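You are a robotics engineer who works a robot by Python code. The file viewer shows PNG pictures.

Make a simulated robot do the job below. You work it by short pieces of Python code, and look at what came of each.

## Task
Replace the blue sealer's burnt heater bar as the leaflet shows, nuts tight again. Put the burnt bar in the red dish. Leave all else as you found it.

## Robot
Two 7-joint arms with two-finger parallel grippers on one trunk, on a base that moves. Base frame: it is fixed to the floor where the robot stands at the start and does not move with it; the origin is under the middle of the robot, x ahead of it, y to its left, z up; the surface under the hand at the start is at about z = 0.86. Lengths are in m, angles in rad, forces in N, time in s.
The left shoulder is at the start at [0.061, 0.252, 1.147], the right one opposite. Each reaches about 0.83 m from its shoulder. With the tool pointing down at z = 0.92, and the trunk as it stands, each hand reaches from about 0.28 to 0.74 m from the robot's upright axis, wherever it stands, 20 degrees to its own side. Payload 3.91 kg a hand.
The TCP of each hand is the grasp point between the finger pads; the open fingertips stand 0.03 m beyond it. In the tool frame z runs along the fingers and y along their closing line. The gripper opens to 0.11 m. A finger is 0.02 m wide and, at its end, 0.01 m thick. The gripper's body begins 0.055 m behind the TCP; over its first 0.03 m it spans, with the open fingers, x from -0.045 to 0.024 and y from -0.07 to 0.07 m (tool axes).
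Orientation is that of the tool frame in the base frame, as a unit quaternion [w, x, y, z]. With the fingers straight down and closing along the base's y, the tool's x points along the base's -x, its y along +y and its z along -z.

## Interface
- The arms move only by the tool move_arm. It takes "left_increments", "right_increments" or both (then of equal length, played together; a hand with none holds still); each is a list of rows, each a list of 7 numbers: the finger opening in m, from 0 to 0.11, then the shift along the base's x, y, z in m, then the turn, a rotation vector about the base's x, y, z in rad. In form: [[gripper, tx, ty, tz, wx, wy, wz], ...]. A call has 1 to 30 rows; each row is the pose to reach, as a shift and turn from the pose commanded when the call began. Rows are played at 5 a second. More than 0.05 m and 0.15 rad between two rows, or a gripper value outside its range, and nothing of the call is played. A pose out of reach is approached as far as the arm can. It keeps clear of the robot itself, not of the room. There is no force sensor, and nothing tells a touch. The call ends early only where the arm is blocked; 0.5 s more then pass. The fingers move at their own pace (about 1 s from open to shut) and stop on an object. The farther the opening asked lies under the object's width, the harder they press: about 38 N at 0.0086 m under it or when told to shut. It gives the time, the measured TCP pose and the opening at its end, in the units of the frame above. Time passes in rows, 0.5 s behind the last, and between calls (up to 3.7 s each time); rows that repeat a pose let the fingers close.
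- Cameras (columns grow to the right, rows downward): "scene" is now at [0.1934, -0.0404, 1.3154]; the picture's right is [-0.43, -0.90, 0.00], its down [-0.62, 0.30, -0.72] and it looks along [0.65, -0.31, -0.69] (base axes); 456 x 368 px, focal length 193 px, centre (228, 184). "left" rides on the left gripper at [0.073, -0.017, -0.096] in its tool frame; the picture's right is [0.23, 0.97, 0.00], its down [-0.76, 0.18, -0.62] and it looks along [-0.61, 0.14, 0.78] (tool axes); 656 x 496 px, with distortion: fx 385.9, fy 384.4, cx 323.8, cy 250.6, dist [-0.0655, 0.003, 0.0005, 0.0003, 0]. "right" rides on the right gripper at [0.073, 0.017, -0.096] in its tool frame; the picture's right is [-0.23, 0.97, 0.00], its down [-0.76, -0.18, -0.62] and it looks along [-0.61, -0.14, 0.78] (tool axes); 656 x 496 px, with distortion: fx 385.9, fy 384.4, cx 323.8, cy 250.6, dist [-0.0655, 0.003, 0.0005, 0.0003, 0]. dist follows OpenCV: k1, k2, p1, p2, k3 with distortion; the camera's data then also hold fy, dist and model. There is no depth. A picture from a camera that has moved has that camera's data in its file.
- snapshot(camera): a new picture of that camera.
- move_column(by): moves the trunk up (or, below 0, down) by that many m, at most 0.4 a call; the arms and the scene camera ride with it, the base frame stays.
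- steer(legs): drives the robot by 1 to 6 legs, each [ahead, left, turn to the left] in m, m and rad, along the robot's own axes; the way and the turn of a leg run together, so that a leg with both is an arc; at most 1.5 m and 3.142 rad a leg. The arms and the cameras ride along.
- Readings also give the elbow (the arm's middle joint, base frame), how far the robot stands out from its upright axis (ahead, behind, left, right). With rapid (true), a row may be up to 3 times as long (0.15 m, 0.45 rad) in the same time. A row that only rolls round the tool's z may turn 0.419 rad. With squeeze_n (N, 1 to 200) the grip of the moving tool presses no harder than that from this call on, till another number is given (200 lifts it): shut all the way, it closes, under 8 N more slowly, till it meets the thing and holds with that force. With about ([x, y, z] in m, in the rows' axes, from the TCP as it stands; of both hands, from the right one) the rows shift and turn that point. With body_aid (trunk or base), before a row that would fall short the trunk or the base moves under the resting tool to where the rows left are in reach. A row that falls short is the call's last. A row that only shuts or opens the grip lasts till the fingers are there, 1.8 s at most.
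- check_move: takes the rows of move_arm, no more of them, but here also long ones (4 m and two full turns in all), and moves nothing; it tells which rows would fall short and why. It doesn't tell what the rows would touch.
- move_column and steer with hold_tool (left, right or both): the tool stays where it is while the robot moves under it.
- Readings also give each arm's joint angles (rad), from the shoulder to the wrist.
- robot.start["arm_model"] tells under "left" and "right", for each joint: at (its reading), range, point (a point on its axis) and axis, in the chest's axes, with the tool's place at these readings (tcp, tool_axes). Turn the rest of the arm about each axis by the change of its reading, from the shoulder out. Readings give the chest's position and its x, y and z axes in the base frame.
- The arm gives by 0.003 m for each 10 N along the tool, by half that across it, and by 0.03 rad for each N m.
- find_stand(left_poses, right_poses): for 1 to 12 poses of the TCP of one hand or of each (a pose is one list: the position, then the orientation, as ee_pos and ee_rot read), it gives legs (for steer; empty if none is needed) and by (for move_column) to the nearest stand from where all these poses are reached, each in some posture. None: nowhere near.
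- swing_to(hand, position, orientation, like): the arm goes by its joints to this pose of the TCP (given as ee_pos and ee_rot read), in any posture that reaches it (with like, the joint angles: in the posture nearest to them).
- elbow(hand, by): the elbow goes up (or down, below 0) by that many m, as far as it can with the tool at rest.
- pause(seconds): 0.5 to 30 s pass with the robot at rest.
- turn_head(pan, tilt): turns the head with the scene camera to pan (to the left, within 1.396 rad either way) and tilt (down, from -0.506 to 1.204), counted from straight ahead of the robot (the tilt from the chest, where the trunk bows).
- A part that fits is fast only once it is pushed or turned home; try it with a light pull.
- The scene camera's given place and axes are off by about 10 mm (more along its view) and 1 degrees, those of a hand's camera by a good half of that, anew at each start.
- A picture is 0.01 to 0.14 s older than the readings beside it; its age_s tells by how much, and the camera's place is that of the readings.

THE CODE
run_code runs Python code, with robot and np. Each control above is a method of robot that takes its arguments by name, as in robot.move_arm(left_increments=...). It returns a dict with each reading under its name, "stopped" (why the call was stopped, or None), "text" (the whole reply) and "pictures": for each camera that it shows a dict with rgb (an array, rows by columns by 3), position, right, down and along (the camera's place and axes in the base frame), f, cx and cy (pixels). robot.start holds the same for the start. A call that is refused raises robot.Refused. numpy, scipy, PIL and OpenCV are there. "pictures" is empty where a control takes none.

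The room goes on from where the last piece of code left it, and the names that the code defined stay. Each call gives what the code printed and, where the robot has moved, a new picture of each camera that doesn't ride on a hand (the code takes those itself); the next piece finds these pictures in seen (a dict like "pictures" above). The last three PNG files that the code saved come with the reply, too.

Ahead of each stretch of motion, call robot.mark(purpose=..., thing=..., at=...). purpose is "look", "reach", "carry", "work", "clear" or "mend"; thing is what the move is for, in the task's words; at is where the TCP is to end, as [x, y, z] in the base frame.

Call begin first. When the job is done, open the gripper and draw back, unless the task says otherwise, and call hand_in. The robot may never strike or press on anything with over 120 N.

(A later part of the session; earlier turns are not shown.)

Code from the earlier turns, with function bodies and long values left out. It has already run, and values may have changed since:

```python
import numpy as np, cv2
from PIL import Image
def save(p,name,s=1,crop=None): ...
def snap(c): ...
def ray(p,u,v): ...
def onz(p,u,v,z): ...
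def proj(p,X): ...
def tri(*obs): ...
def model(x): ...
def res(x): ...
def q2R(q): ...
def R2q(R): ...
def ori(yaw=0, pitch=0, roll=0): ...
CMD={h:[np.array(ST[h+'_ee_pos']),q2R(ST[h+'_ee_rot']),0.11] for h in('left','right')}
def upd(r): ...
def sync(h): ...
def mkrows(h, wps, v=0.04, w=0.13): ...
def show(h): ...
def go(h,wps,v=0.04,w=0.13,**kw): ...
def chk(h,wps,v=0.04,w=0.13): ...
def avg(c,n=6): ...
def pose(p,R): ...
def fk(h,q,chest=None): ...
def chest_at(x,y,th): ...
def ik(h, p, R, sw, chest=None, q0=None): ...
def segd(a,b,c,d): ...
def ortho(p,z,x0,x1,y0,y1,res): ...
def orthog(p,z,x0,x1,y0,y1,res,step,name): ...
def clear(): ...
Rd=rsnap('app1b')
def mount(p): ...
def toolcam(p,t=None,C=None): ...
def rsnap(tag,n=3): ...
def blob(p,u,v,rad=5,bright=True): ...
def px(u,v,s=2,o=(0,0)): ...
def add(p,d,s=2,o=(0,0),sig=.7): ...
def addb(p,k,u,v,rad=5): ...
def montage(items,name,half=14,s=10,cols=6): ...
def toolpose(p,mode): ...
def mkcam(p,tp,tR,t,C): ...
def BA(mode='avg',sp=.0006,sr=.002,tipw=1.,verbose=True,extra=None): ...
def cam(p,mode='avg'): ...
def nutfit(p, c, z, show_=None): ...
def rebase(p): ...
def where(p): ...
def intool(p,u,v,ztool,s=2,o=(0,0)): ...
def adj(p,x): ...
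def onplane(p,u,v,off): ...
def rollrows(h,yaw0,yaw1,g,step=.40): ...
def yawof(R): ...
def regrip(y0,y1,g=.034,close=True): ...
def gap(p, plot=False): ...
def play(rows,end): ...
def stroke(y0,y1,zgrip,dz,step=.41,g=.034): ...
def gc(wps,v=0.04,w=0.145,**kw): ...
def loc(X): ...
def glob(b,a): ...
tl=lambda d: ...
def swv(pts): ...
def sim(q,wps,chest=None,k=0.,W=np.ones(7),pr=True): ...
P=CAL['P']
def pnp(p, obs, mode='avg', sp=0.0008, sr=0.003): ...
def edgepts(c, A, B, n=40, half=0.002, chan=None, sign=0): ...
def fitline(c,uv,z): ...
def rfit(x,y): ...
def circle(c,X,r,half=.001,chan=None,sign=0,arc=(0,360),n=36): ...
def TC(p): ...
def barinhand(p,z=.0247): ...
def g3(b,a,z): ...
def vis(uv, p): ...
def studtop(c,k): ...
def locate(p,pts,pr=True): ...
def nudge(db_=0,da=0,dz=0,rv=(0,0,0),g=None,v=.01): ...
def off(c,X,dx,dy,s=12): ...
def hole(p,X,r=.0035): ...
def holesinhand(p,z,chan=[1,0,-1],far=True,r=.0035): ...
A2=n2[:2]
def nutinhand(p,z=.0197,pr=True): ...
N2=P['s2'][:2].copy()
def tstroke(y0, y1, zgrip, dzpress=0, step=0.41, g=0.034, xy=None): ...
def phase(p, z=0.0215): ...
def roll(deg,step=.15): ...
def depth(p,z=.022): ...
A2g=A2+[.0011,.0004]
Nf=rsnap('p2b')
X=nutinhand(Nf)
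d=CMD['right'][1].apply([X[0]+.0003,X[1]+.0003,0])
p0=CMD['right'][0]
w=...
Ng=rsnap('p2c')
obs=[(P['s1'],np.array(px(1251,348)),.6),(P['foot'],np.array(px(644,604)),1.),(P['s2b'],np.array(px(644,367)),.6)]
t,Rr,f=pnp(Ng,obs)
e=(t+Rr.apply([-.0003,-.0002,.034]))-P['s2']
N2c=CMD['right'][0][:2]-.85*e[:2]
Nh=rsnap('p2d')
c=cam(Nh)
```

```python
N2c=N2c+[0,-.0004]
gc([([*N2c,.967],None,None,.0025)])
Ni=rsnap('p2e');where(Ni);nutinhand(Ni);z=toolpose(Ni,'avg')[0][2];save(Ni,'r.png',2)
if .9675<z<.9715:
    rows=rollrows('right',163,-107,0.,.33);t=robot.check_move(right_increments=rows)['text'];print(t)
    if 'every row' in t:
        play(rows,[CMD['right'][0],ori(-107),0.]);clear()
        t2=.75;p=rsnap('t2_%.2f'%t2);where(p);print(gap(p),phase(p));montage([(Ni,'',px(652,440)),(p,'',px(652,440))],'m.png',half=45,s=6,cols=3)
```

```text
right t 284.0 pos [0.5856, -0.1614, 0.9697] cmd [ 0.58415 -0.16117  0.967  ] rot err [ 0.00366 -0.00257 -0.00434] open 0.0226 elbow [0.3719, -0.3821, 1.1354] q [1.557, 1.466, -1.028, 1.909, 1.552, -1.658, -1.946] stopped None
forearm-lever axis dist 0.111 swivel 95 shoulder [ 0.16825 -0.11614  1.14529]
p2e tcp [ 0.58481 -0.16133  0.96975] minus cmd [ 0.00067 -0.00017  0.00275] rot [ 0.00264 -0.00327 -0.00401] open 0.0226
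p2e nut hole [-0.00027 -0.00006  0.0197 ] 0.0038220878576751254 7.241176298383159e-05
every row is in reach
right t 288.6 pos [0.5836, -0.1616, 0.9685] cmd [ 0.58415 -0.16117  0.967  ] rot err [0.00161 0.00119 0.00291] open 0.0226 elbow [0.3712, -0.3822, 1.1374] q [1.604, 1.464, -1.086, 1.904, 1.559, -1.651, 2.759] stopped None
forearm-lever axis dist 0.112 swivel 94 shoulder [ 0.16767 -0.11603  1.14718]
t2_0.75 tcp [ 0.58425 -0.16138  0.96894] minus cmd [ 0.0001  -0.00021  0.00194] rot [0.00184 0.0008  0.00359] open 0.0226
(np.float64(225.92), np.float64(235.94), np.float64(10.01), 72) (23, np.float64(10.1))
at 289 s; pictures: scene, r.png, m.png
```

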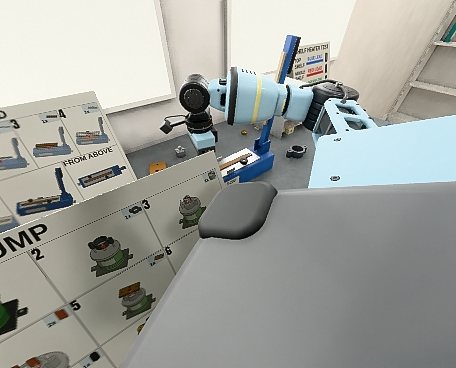

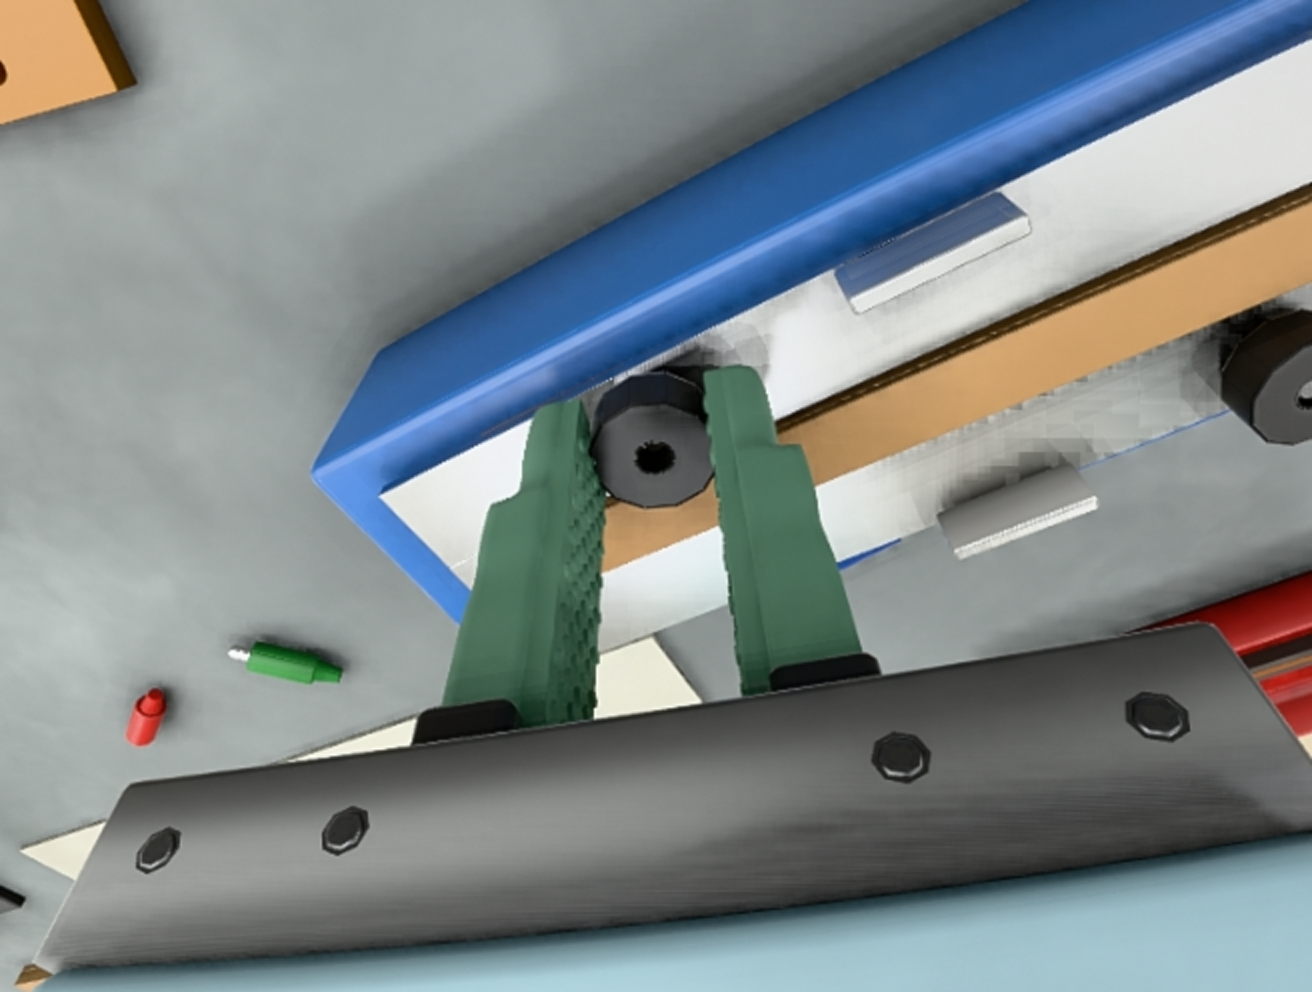

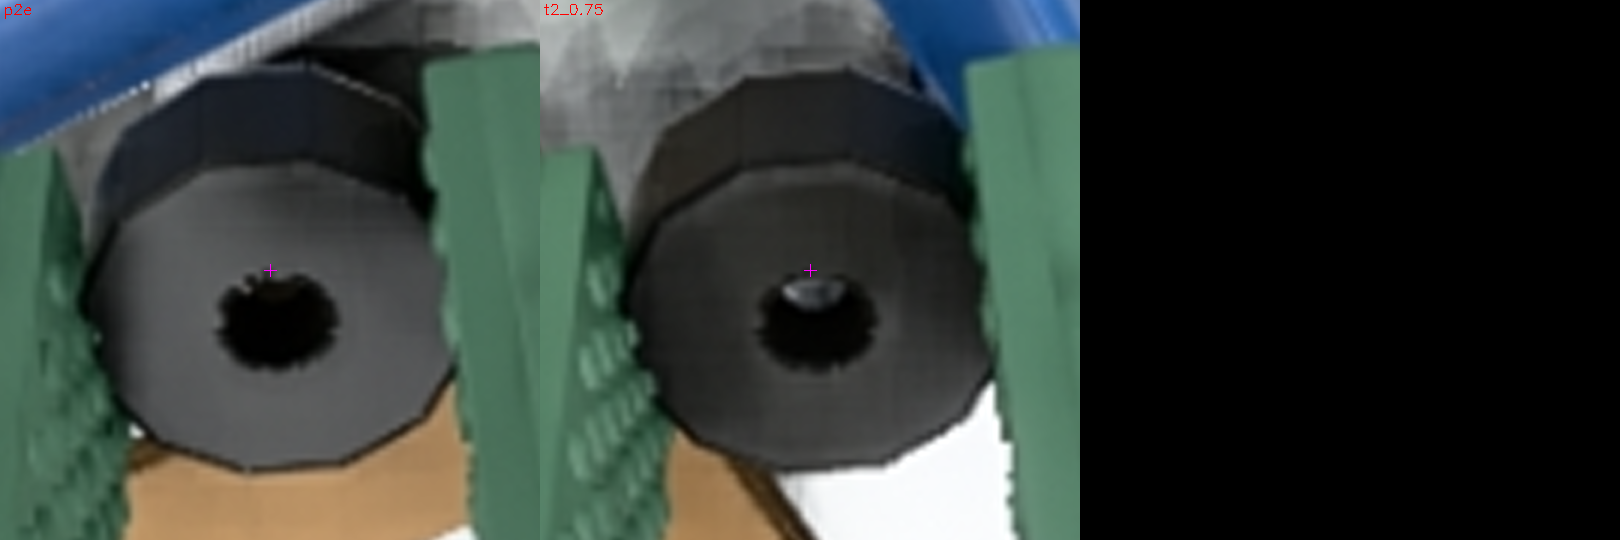

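```python
print(robot.check_move(right_increments=rollrows('right',-107,208,.034,.41))['text'])
pics=[]
for k in range(3):
    r=tstroke(208,-107,[.9678,.967,.967][k],0,xy=N2+[0,.0005]);t2+=.875;clear()
    p=rsnap('t2_%.2f'%t2);where(p);print(t2,gap(p),phase(p));pics.append(p)
    if r['stopped']: break
montage([(p,'',px(652,440)) for p in pics],'m.png',half=45,s=6,cols=3)
```

```text
every row is in reach
right t 299.7 pos [0.5842, -0.1629, 0.9666] cmd [ 0.58363 -0.16164  0.9678 ] rot err [-0.0028   0.00042 -0.00268] open 0.0226 elbow [0.3723, -0.3853, 1.1374] q [1.618, 1.47, -1.11, 1.909, 1.552, -1.644, 2.765] stopped None
forearm-lever axis dist 0.112 swivel 94 shoulder [ 0.16814 -0.11613  1.1472 ]
t2_1.62 tcp [ 0.58409 -0.16269  0.96622] minus cmd [ 0.00046 -0.00105 -0.00158] rot [-0.00273  0.00103 -0.00233] open 0.0226
1.625 (np.float64(234.72), np.float64(236.22), np.float64(1.5), 48) (8, np.float64(5.4))
right t 309.0 pos [0.585, -0.1624, 0.9663] cmd [ 0.58363 -0.16164  0.967  ] rot err [-0.00559  0.00084 -0.00268] open 0.0226 elbow [0.3671, -0.3809, 1.1377] q [1.58, 1.466, -1.079, 1.909, 1.546, -1.644, 2.766] stopped None
forearm-lever axis dist 0.113 swivel 94 shoulder [ 0.16737 -0.11592  1.14926]
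t2_2.50 tcp [ 0.58467 -0.1629   0.96651] minus cmd [ 0.00103 -0.00126 -0.00049] rot [-0.0052   0.00055 -0.00214] open 0.0226
2.5 (np.float64(224.15), np.float64(233.29), np.float64(9.14), 88) (23, np.float64(6.6))
right t 318.7 pos [0.5842, -0.1635, 0.9671] cmd [ 0.58363 -0.16164  0.967  ] rot err [-0.00322 -0.00238 -0.0087 ] open 0.0226 elbow [0.3682, -0.3832, 1.1314] q [1.464, 1.459, -0.956, 1.909, 1.536, -1.655, 2.773] stopped None
forearm-lever axis dist 0.111 swivel 95 shoulder [ 0.16792 -0.11669  1.1491 ]
t2_3.38 tcp [ 0.58426 -0.16266  0.96641] minus cmd [ 0.00063 -0.00103 -0.00059] rot [-0.00308 -0.00205 -0.00895] open 0.0226
3.375 (np.float64(227.49), np.float64(234.52), np.float64(7.03), 110) (9, np.float64(9.3))
at 319 s; pictures: scene, m.png
```

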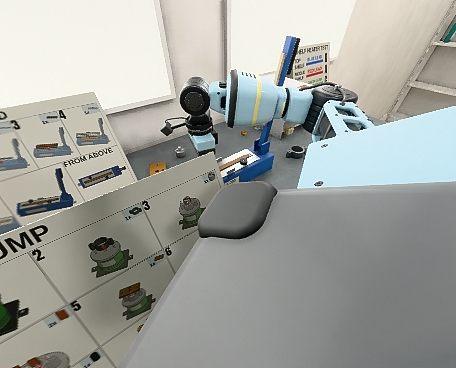

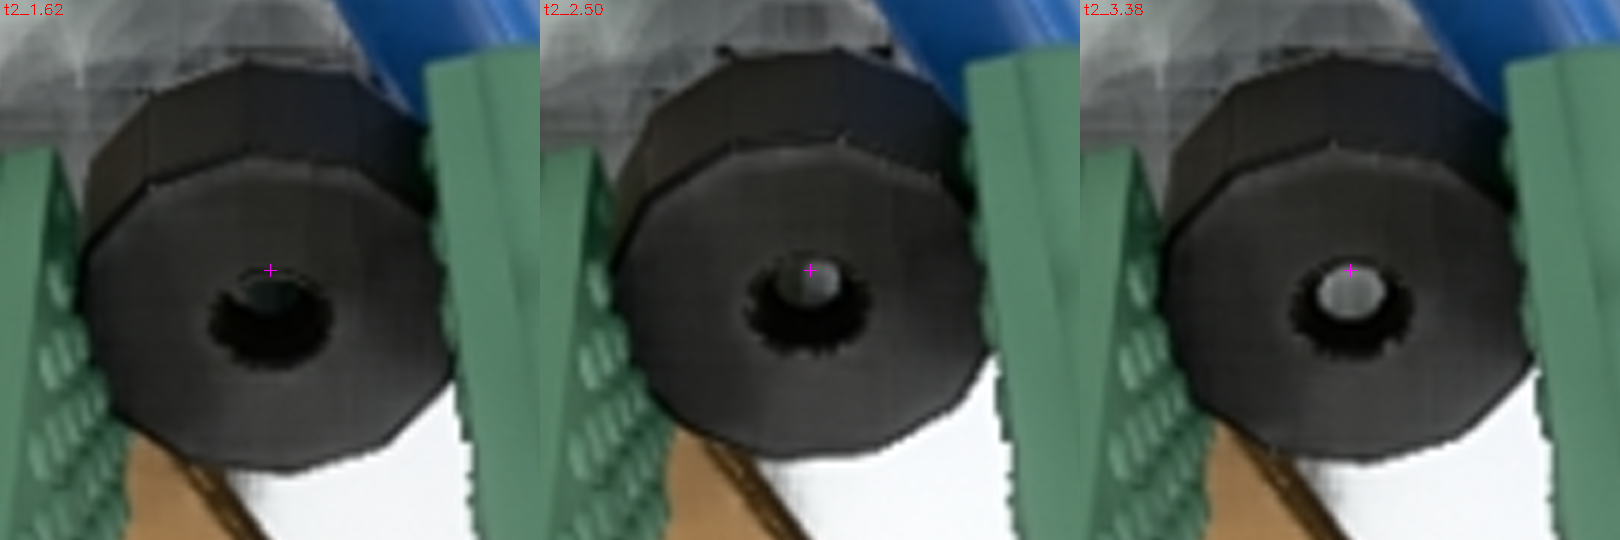

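```python
regrip(-107,208);yw=208
r=roll(-215,.3);yw-=215
p=rsnap('t2 %d'%yw);where(p);ph=phase(p);last=ph[0];print(gap(p),ph,depth(p));pics=[p];tot=0
while yw>-105 and not r['stopped']:
    st=min(25,yw+112) if tot<3 else min(16,yw+112)
    r=roll(-st,.1);yw-=st;p=rsnap('t2 %d'%yw);where(p);ph=phase(p);lag=(last-ph[0]+4)%30-4;last=ph[0];tot+=lag;print(gap(p),ph,depth(p),'lag',lag,'total',tot);pics.append(p)
    if tot>=14: break
montage([(p,'',px(652,440)) for p in pics],'m.png',half=45,s=5,cols=4)
```

```text
right t 326.8 pos [0.5836, -0.1632, 0.9663] cmd [ 0.58363 -0.16164  0.967  ] rot err [0.00534 0.00339 0.00029] open 0.0231 elbow [0.3674, -0.3831, 1.1318] q [1.36, 1.452, -0.848, 1.906, 1.532, -1.662, -2.74] stopped None
right t 330.0 pos [0.5846, -0.1626, 0.9667] cmd [ 0.58363 -0.16164  0.967  ] rot err [-0.00024 -0.00399 -0.00391] open 0.0226 elbow [0.3698, -0.3816, 1.1326] q [1.435, 1.457, -0.929, 1.909, 1.531, -1.649, 1.023] stopped None
t2 -7 tcp [ 0.58506 -0.16182  0.96648] minus cmd [ 0.00142 -0.00018 -0.00052] rot [ 0.001   -0.00357 -0.00381] open 0.0226
(np.float64(226.6), np.float64(231.61), np.float64(5.02), 247) (23, np.float64(11.8)) (np.float64(1.22), np.float64(2.91))
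right t 331.4 pos [0.5845, -0.1629, 0.9667] cmd [ 0.58363 -0.16164  0.967  ] rot err [-0.0044  -0.00082  0.00548] open 0.0226 elbow [0.3725, -0.385, 1.1307] q [1.419, 1.454, -0.911, 1.908, 1.527, -1.658, 1.449] stopped None
t2 -32 tcp [ 0.58513 -0.16232  0.96617] minus cmd [ 0.0015  -0.00069 -0.00083] rot [-0.00391 -0.00098  0.00615] open 0.0226
(np.float64(226.82), np.float64(231.58), np.float64(4.76), 244) (23, np.float64(12.1)) (np.float64(0.98), np.float64(2.61)) lag 0 total 0
right t 332.7 pos [0.5845, -0.1614, 0.9664] cmd [ 0.58363 -0.16164  0.967  ] rot err [-0.00271 -0.0008   0.01116] open 0.0229 elbow [0.3703, -0.381, 1.1302] q [1.401, 1.452, -0.892, 1.909, 1.525, -1.66, 1.881] stopped None
t2 -57 tcp [ 0.58468 -0.16163  0.96601] minus cmd [ 0.00105  0.      -0.00099] rot [-0.00319 -0.00157  0.01203] open 0.0229
(np.float64(227.74), np.float64(232.37), np.float64(4.63), 240) (20, np.float64(10.3)) (np.float64(0.86), np.float64(2.51)) lag 3 total 3
right t 333.6 pos [0.5842, -0.161, 0.9664] cmd [ 0.58363 -0.16164  0.967  ] rot err [-0.00238 -0.00322  0.01429] open 0.0238 elbow [0.3702, -0.3825, 1.129] q [1.391, 1.452, -0.881, 1.909, 1.525, -1.662, 2.155] stopped None
t2 -73 tcp [ 0.58391 -0.16156  0.96634] minus cmd [ 0.00028  0.00008 -0.00066] rot [-0.00169 -0.00237  0.01566] open 0.0238
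(np.float64(228.67), np.float64(233.43), np.float64(4.76), 216) (14, np.float64(9.1)) (np.float64(1.02), np.float64(2.77)) lag 6 total 9
right t 334.5 pos [0.5841, -0.1617, 0.9665] cmd [ 0.58363 -0.16164  0.967  ] rot err [-0.00135 -0.00708  0.008  ] open 0.0244 elbow [0.369, -0.3816, 1.1334] q [1.381, 1.456, -0.871, 1.913, 1.525, -1.655, 2.442] stopped None
t2 -89 tcp [ 0.5839  -0.16249  0.96569] minus cmd [ 0.00027 -0.00086 -0.00131] rot [-0.00108 -0.00617  0.00825] open 0.0244
(np.float64(227.29), np.float64(232.85), np.float64(5.55), 184) (0, np.float64(9.8)) (np.float64(0.9), np.float64(2.79)) lag 14 total 23
at 334 s; pictures: scene, m.png
```

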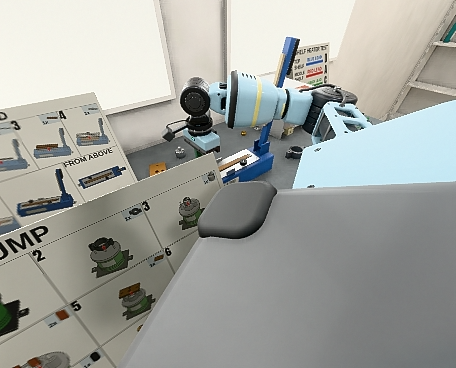

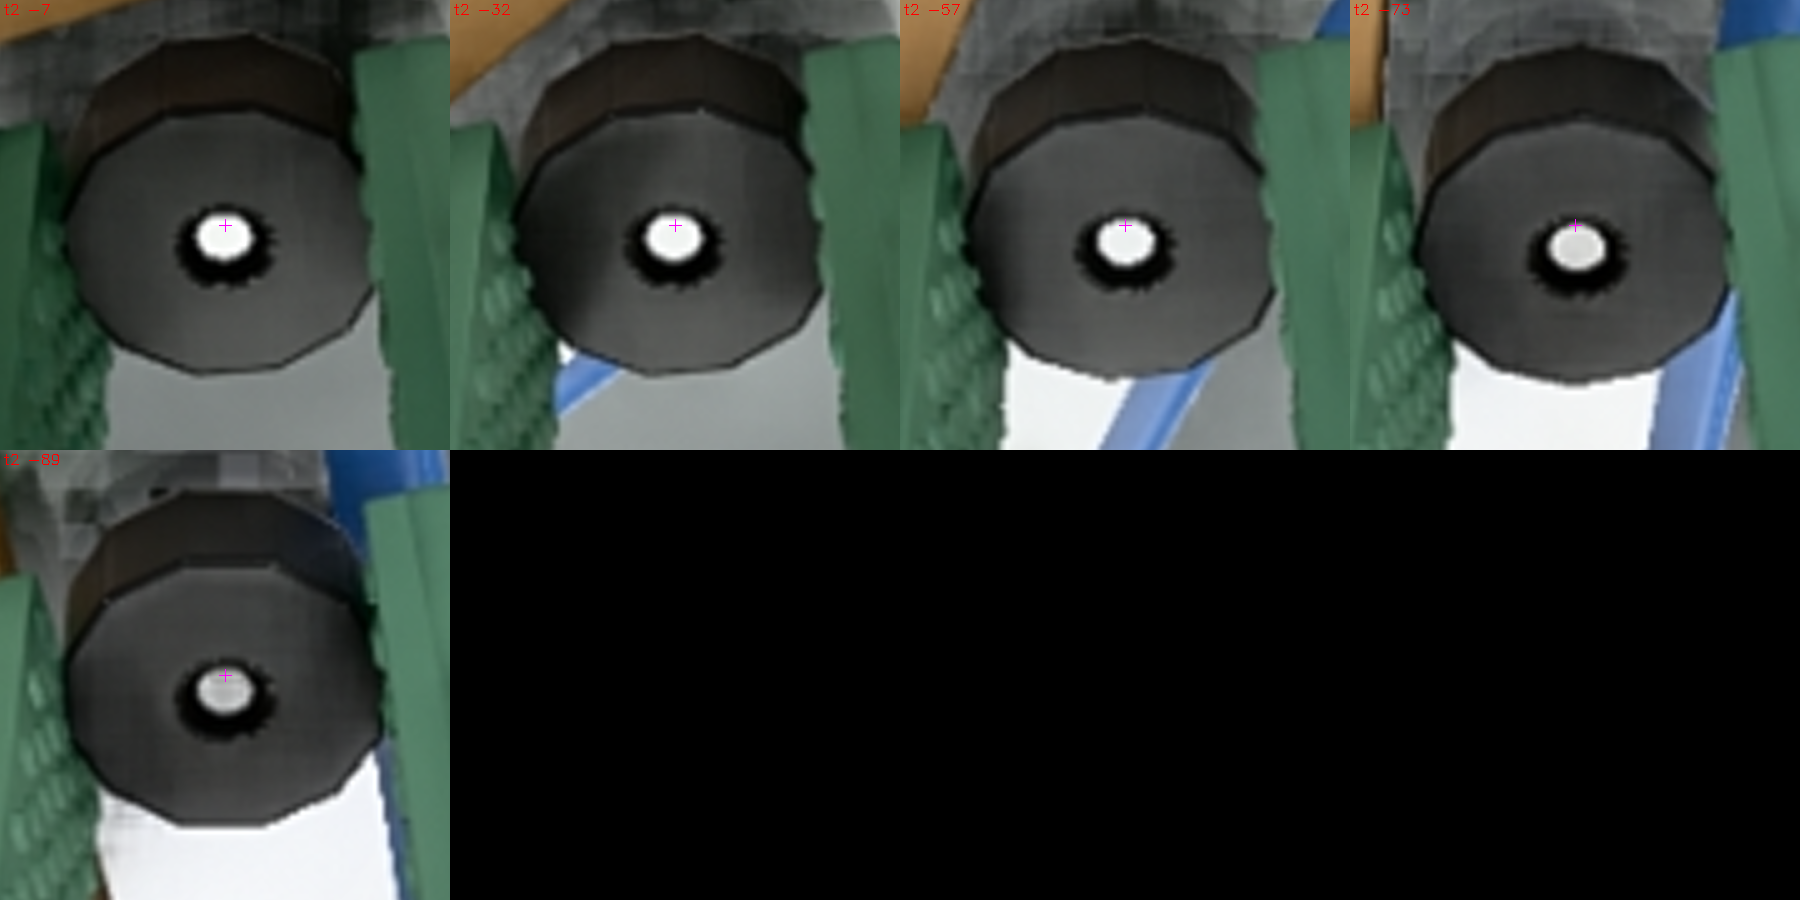

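```python
robot.mark(purpose='clear',thing='second nut',at=[.48,-.255,1.09])
gc([(None,None,.037),([*N2,.99],None,.04,.012),([.56,-.19,1.04],ori(-75),.07),([.48,-.255,1.09],ori(-42),.11)])
Z=rsnap('final');save(Z,'r.png',2)
cz=cam(Z)
a=ortho(cz,.9305,.49,.62,-.37,-.08,.0002);b=ortho(Rd['cam'],.9305,.49,.62,-.37,-.08,.0002)
Image.fromarray(np.vstack([b,a])).save('o.png')
SZ=avg('scene',3);save(SZ,'s.png',3)
```

```text
right t 337.1 pos [0.4816, -0.2554, 1.0908] cmd [ 0.48  -0.255  1.09 ] rot err [-0.00302  0.0033  -0.00346] open 0.1097 elbow [0.2448, -0.4375, 1.2015] q [1.644, 1.906, -0.867, 2.117, 1.861, -1.805, 1.491] stopped None
forearm-lever axis dist 0.159 swivel 95 shoulder [ 0.16753 -0.11601  1.15077]
at 337 s; pictures: scene, r.png, o.png, s.png
```

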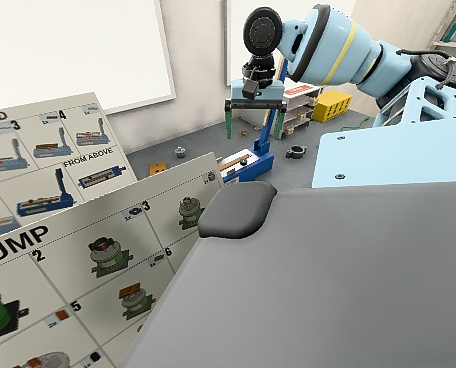

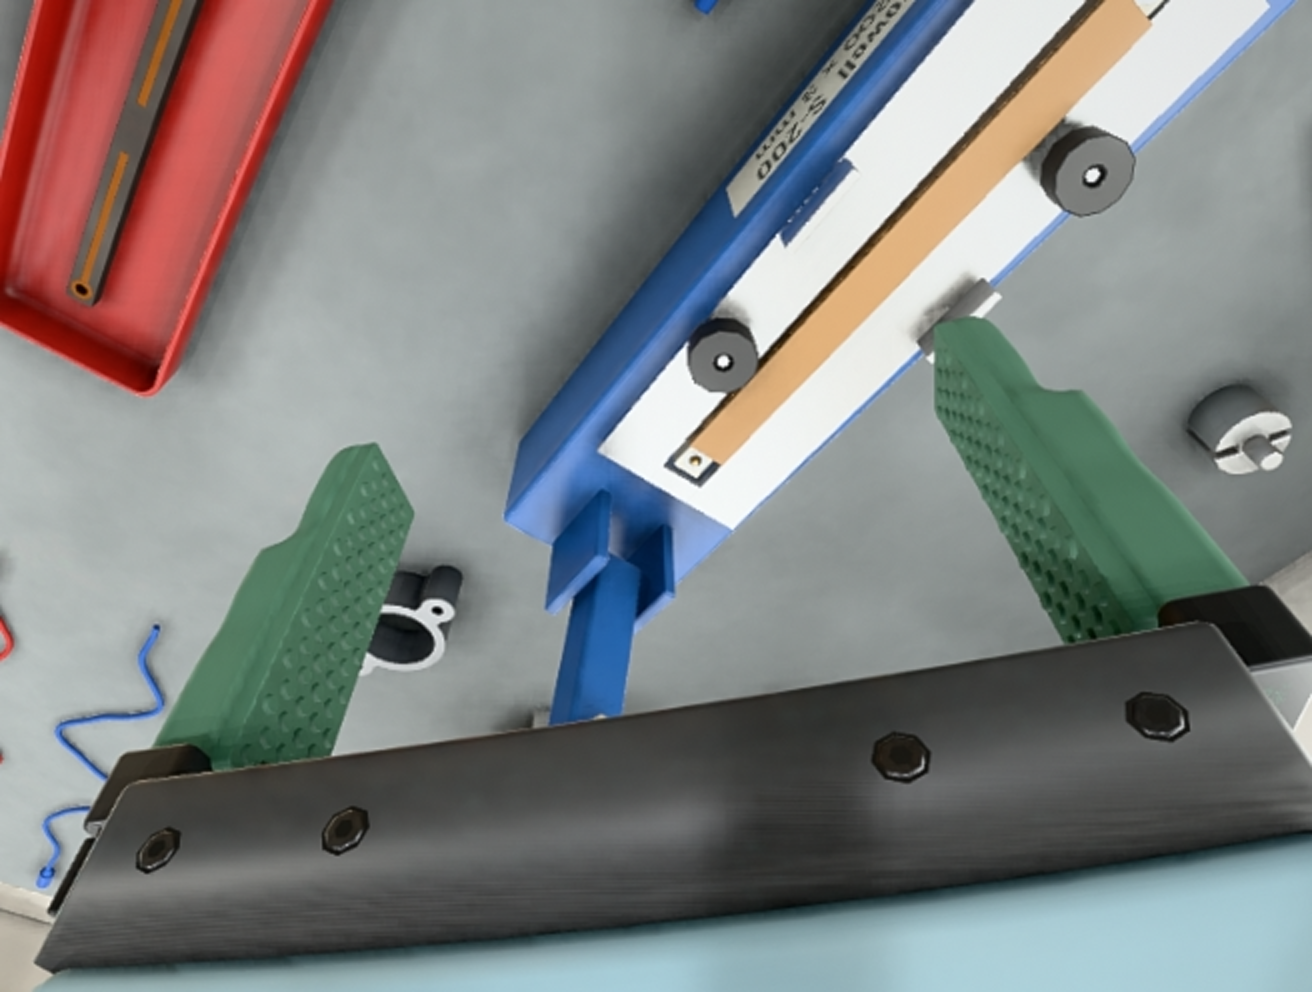

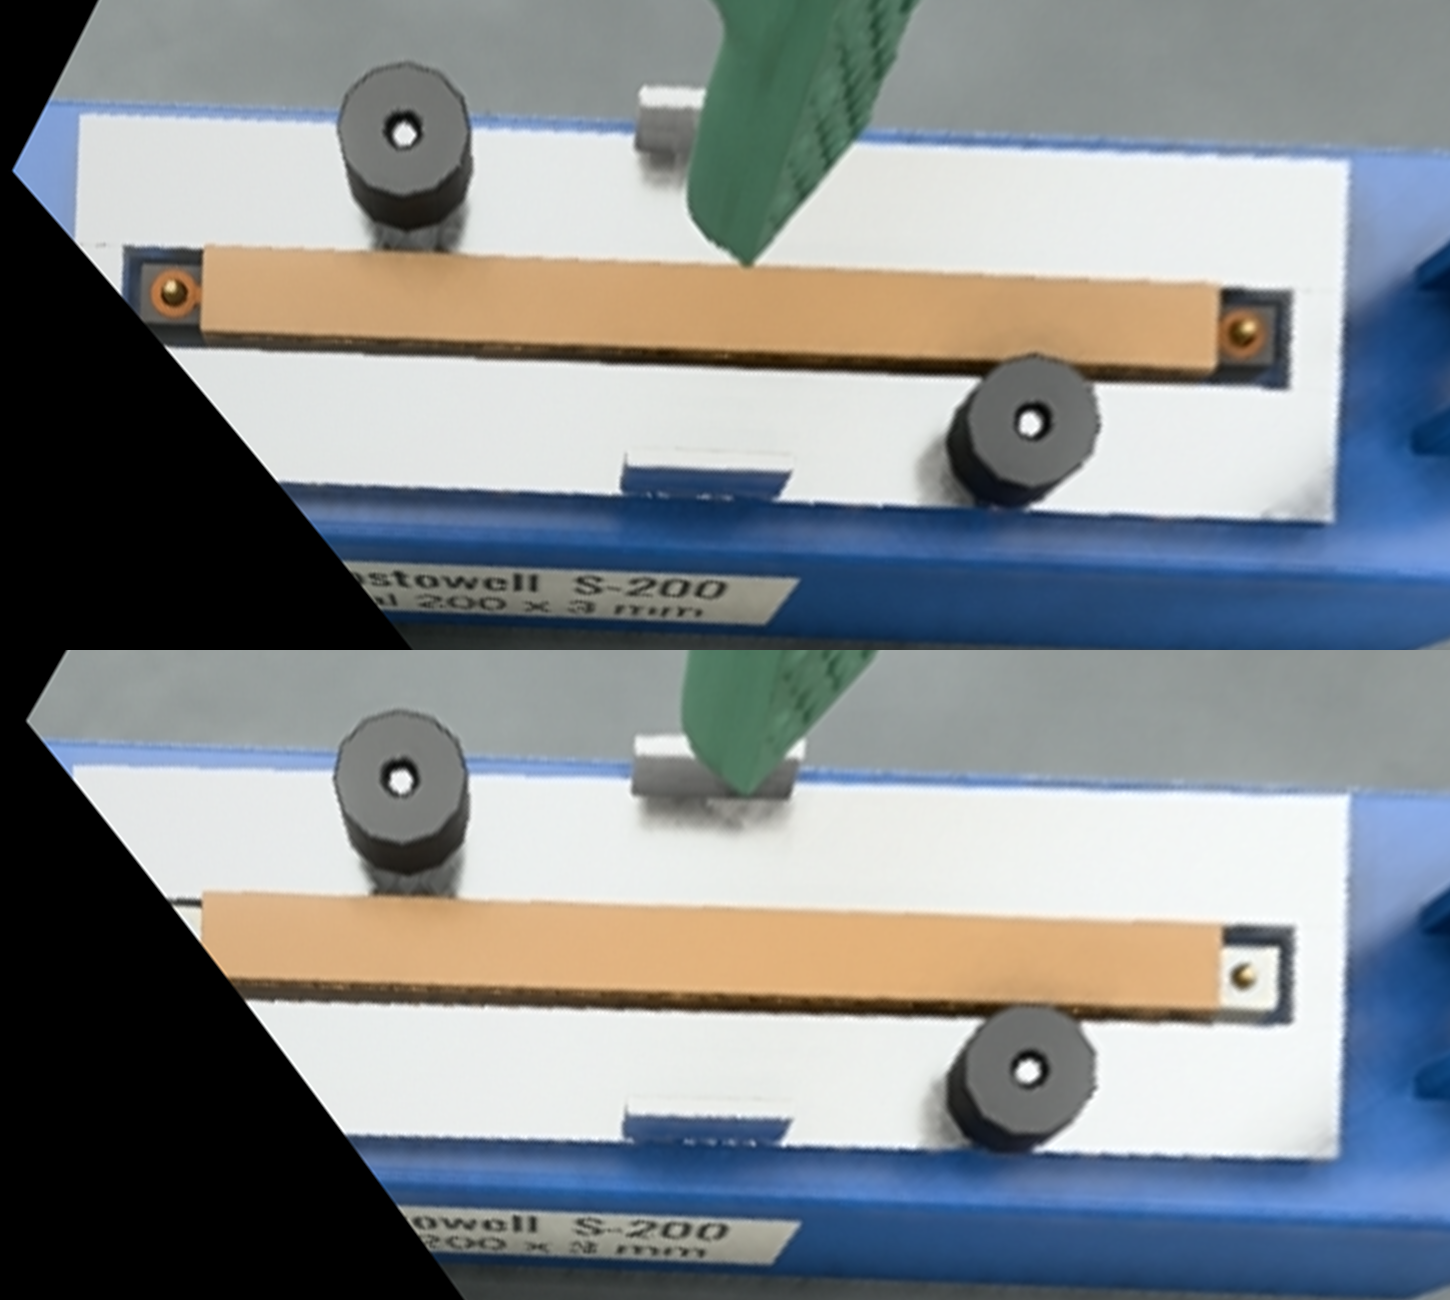

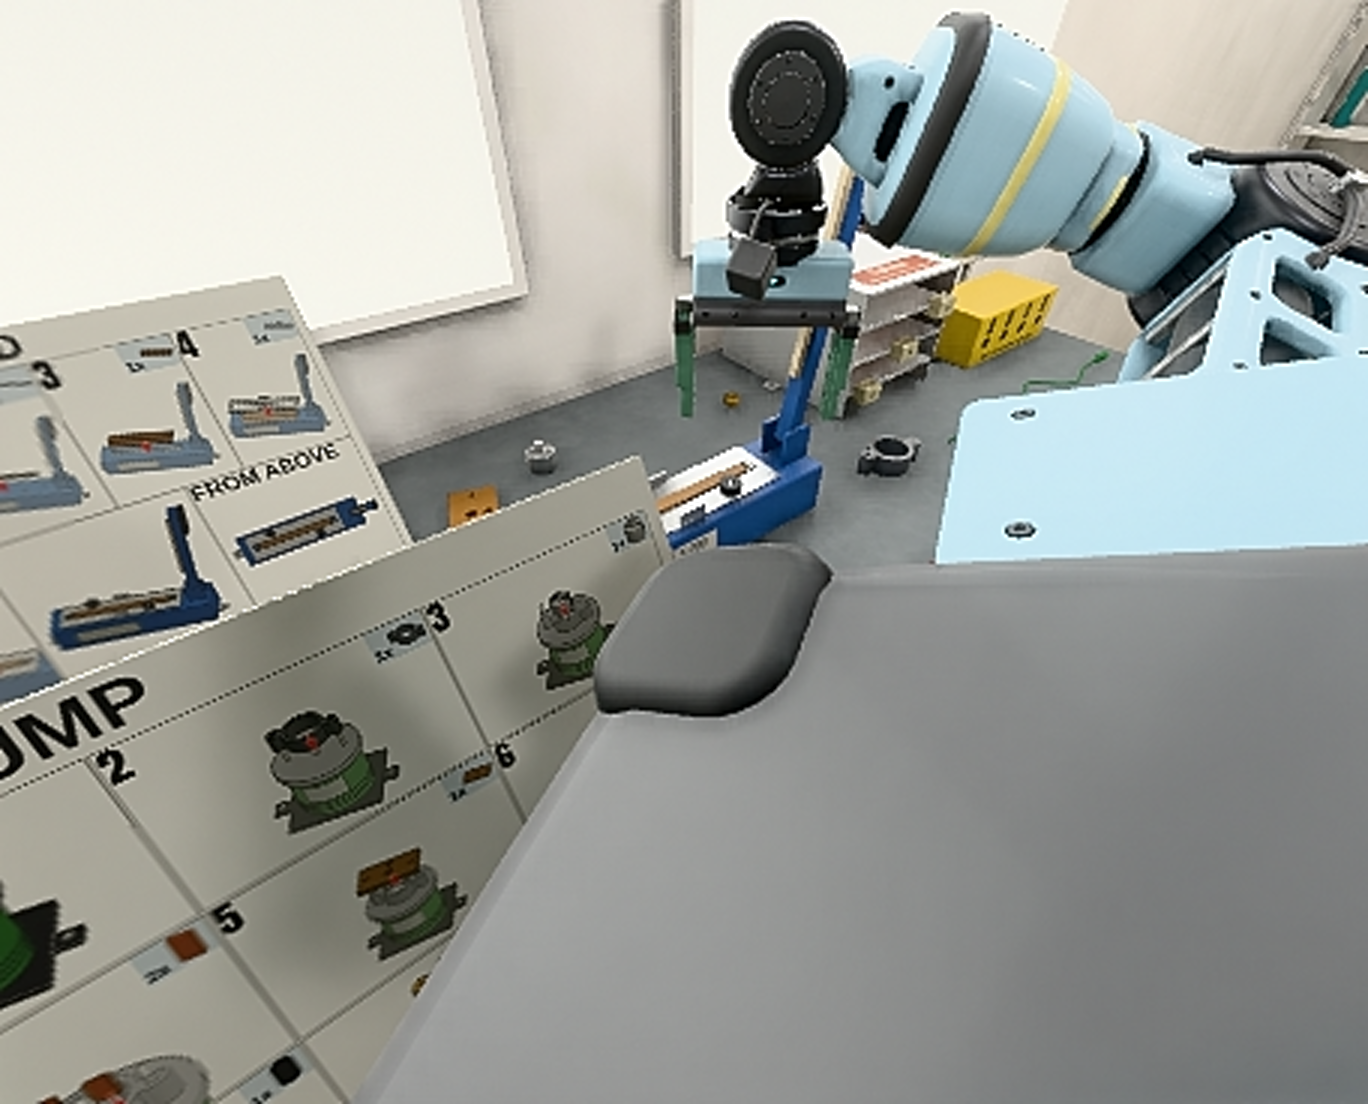

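Request:
hand_in()

```text
Handed in.
```

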